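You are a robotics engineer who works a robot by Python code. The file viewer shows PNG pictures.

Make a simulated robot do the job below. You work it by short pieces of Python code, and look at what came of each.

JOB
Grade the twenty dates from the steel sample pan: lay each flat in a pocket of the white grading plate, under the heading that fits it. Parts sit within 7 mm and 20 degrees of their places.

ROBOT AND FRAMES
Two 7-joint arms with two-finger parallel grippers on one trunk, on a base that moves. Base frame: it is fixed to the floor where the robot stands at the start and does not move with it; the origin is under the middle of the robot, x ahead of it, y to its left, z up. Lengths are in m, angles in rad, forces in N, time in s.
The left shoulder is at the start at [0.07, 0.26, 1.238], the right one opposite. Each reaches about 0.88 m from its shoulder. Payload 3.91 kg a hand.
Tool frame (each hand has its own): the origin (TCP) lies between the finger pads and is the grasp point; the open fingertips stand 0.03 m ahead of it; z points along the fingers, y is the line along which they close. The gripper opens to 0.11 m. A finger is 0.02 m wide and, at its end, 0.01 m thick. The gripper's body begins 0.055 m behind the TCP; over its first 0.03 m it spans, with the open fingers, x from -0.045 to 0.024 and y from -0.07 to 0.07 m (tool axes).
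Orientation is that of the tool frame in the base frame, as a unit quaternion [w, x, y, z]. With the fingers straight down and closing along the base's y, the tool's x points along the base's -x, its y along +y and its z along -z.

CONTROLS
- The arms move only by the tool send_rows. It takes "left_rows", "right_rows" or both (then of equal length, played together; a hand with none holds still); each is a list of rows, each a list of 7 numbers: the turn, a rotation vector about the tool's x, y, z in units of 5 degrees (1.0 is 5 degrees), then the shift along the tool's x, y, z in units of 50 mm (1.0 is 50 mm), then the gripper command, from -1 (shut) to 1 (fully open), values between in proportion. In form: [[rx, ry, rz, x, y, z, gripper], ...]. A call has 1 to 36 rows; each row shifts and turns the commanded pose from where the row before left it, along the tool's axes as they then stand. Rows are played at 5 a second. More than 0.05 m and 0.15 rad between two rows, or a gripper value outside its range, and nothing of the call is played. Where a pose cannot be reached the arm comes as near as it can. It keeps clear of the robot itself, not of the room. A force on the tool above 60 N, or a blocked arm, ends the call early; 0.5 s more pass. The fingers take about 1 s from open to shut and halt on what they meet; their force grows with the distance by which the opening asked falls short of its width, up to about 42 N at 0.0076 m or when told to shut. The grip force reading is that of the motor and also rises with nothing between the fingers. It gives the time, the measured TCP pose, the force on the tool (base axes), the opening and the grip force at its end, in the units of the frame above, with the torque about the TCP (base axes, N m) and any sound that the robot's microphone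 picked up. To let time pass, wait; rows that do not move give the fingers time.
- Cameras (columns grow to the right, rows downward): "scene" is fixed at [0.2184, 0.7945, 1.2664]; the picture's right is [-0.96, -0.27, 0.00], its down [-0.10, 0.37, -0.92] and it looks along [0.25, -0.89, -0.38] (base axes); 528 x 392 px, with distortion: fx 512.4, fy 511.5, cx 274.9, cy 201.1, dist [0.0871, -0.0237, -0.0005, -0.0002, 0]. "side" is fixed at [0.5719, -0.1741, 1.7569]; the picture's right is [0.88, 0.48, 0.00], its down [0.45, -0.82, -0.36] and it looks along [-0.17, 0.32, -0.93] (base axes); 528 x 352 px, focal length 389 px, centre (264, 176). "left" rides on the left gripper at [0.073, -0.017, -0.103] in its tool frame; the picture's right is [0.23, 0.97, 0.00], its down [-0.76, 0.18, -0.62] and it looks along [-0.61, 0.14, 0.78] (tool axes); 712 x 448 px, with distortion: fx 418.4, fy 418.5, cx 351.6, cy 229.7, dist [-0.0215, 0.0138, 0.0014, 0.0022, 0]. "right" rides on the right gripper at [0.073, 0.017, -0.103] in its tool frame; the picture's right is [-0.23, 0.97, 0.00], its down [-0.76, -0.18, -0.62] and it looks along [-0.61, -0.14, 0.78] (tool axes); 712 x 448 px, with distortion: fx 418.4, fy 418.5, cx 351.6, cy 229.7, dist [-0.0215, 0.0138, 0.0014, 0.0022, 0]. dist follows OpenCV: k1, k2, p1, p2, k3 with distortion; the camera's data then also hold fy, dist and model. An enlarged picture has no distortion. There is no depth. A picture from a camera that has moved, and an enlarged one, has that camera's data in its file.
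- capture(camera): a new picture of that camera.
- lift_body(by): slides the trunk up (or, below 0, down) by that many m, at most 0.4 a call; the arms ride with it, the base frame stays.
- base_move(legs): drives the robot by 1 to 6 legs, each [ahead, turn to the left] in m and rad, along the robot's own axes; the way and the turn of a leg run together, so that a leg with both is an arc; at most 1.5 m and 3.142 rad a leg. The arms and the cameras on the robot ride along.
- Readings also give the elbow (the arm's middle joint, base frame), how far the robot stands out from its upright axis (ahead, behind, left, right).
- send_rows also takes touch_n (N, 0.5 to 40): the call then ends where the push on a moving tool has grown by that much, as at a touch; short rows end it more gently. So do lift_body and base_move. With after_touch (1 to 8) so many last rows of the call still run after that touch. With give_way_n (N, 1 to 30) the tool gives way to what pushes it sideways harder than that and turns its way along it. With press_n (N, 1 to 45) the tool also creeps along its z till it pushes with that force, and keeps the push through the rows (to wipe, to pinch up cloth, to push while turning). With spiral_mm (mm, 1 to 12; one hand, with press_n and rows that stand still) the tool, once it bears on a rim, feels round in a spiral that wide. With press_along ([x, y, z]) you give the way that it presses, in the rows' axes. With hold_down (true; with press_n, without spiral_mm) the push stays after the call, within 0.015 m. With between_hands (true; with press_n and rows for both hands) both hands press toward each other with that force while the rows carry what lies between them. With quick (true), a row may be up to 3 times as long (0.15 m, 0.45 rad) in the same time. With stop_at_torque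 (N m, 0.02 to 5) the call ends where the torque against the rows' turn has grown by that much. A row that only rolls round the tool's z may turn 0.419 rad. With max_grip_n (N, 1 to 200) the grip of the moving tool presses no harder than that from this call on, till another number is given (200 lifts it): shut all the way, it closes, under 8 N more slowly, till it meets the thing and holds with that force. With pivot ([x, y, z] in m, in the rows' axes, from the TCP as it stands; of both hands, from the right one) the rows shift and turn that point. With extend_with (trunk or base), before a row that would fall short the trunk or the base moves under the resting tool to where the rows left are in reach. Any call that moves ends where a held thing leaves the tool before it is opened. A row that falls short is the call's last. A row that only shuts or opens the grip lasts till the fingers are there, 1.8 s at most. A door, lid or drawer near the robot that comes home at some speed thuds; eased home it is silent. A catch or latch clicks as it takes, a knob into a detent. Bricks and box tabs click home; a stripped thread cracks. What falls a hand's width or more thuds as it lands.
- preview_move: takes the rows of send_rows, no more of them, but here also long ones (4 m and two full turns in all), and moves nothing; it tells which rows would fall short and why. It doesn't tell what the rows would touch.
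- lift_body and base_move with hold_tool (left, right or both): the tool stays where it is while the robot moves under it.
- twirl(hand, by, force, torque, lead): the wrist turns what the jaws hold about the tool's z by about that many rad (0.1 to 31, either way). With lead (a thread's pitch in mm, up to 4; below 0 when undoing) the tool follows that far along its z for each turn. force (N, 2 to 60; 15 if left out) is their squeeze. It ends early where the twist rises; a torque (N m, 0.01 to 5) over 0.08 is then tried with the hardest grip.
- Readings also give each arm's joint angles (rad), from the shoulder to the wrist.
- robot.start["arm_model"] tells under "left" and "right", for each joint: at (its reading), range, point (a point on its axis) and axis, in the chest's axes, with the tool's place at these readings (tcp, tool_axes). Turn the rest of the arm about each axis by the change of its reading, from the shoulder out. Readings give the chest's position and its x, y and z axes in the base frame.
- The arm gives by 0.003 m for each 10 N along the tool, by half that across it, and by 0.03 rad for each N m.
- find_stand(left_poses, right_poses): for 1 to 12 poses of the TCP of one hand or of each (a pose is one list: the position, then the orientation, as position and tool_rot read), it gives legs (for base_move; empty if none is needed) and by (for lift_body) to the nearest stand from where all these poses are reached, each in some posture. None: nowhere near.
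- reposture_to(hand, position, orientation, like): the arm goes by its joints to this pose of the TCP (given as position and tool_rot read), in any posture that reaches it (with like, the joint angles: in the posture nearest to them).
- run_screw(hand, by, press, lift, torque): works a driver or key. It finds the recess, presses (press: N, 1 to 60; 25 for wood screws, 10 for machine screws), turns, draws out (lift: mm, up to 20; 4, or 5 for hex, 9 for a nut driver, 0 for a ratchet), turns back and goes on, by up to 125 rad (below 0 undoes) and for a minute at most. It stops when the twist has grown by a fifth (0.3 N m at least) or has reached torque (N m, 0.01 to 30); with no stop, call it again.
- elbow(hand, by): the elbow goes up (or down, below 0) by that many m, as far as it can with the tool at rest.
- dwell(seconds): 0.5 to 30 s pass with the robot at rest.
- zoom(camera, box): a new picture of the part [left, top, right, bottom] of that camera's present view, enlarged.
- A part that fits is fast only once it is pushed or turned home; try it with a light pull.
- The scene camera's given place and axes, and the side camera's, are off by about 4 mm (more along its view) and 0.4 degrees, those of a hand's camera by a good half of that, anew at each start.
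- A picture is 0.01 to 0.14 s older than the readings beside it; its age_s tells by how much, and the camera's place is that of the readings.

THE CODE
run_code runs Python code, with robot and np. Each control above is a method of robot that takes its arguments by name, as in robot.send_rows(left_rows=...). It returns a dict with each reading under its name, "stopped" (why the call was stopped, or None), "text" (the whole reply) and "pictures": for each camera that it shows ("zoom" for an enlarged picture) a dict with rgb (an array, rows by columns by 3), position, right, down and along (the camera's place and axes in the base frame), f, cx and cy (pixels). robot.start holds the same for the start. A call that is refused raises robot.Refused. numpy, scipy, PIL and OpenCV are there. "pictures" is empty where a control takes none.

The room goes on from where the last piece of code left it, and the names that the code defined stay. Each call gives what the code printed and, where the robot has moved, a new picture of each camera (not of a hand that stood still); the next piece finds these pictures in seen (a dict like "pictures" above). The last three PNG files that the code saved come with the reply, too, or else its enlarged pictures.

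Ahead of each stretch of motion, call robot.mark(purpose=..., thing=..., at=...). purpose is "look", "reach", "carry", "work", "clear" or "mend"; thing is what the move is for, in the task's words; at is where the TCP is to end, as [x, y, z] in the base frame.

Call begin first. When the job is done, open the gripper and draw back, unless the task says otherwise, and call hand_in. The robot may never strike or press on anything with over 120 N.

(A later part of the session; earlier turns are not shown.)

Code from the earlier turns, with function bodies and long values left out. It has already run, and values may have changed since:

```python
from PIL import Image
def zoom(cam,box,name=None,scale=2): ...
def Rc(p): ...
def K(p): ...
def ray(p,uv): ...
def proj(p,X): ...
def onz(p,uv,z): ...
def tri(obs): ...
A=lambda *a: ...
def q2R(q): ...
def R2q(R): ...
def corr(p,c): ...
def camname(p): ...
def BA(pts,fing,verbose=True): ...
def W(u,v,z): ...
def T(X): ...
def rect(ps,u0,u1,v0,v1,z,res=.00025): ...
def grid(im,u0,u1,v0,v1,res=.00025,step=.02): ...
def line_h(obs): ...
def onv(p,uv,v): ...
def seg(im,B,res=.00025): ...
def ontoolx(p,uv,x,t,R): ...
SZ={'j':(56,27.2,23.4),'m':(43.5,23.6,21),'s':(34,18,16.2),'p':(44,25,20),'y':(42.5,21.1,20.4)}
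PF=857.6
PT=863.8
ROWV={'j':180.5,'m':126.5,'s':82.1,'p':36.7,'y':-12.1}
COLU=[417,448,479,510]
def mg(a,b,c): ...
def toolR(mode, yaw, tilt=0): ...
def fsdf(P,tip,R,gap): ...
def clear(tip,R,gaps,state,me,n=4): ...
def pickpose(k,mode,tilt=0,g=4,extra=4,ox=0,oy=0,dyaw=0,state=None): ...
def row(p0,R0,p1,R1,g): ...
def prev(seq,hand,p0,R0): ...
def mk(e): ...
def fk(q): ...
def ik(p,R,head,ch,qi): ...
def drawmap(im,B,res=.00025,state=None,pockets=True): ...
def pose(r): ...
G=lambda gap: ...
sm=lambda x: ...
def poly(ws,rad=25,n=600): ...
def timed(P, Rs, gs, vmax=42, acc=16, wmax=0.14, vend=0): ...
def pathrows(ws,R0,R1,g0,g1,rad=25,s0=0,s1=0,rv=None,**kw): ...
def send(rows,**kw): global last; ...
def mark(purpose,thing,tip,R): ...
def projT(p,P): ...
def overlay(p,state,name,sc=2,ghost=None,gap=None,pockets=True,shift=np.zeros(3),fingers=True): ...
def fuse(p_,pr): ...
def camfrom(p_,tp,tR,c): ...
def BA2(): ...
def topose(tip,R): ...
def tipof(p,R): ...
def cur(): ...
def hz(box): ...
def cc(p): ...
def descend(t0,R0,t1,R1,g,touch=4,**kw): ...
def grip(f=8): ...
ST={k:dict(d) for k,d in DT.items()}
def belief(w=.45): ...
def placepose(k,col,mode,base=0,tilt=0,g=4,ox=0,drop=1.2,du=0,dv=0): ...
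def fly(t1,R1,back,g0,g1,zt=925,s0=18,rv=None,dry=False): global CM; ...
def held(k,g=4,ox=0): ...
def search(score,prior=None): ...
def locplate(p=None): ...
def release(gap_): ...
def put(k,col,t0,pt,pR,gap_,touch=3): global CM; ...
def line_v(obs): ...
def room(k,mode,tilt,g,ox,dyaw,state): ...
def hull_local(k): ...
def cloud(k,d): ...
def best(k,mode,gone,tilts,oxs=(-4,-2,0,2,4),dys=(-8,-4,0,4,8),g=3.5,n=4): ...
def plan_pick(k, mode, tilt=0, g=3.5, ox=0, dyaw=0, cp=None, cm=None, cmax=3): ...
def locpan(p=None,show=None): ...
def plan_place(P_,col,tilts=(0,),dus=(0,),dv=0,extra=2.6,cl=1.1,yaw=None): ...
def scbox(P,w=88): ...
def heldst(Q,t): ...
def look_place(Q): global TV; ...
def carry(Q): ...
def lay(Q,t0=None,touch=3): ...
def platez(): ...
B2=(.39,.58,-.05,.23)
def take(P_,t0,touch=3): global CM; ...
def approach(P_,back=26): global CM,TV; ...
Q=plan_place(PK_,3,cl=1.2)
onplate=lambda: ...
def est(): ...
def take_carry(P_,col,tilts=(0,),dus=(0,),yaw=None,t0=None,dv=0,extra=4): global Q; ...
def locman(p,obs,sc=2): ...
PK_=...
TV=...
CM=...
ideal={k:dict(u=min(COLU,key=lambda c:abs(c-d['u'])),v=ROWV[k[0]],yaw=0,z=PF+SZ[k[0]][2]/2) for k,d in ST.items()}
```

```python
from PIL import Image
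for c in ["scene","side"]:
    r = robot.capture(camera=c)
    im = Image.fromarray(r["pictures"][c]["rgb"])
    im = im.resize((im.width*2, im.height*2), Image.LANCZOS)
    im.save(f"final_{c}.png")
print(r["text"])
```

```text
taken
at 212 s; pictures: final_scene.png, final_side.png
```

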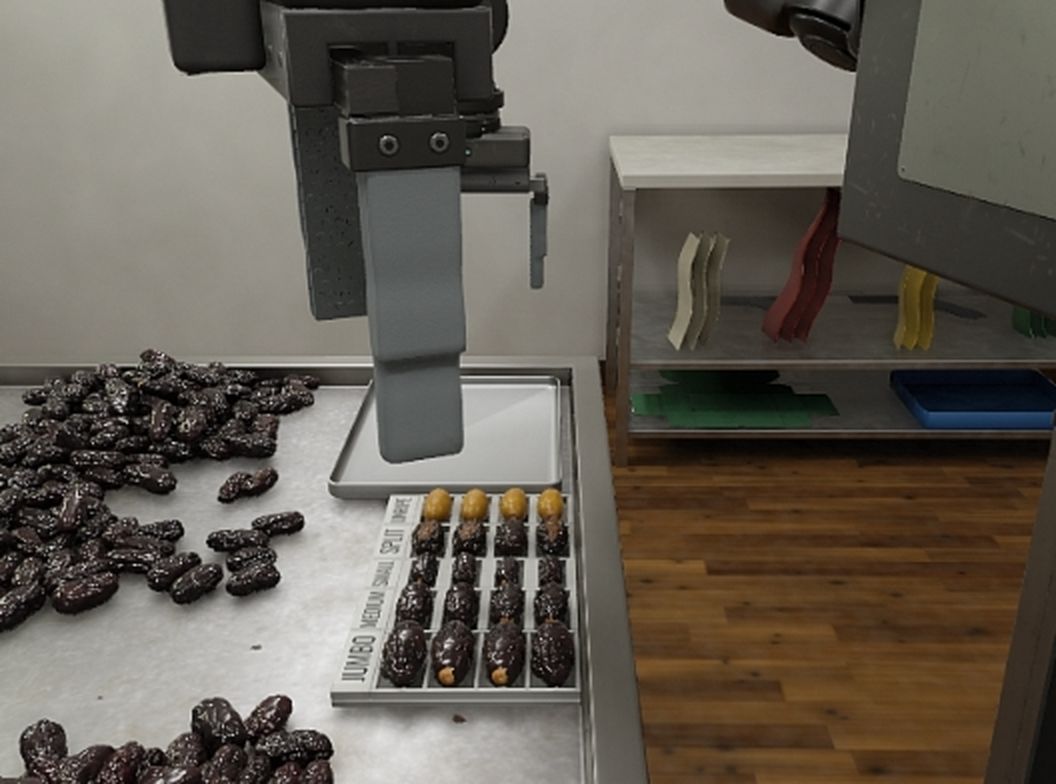

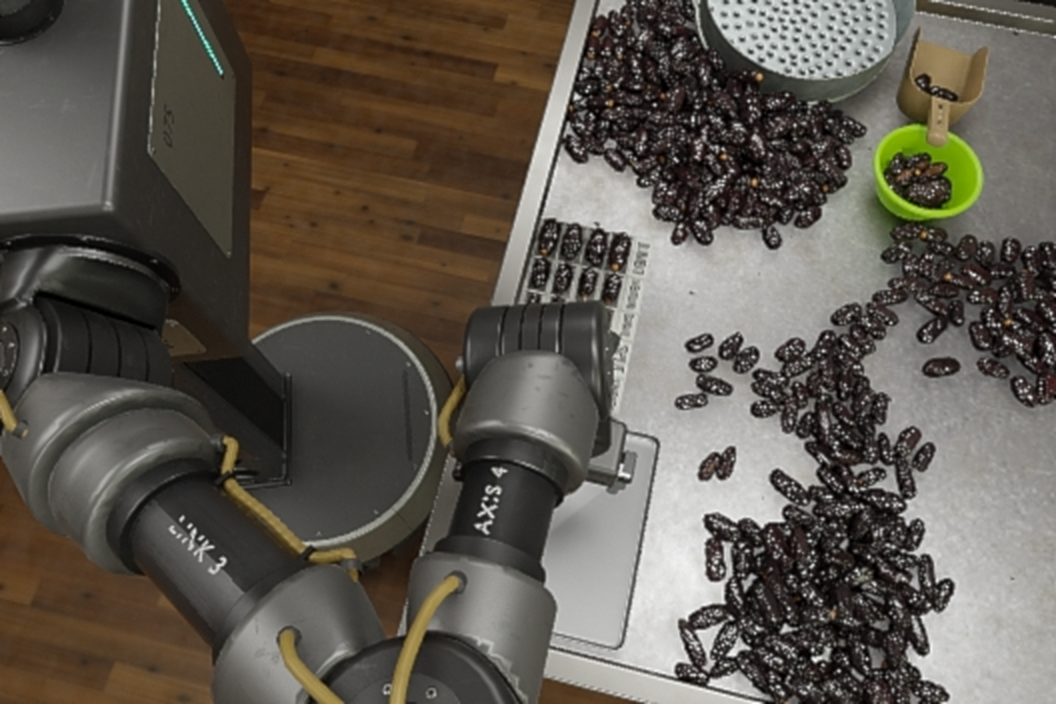

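Request:
hand_in()

```text
Handed in.
```

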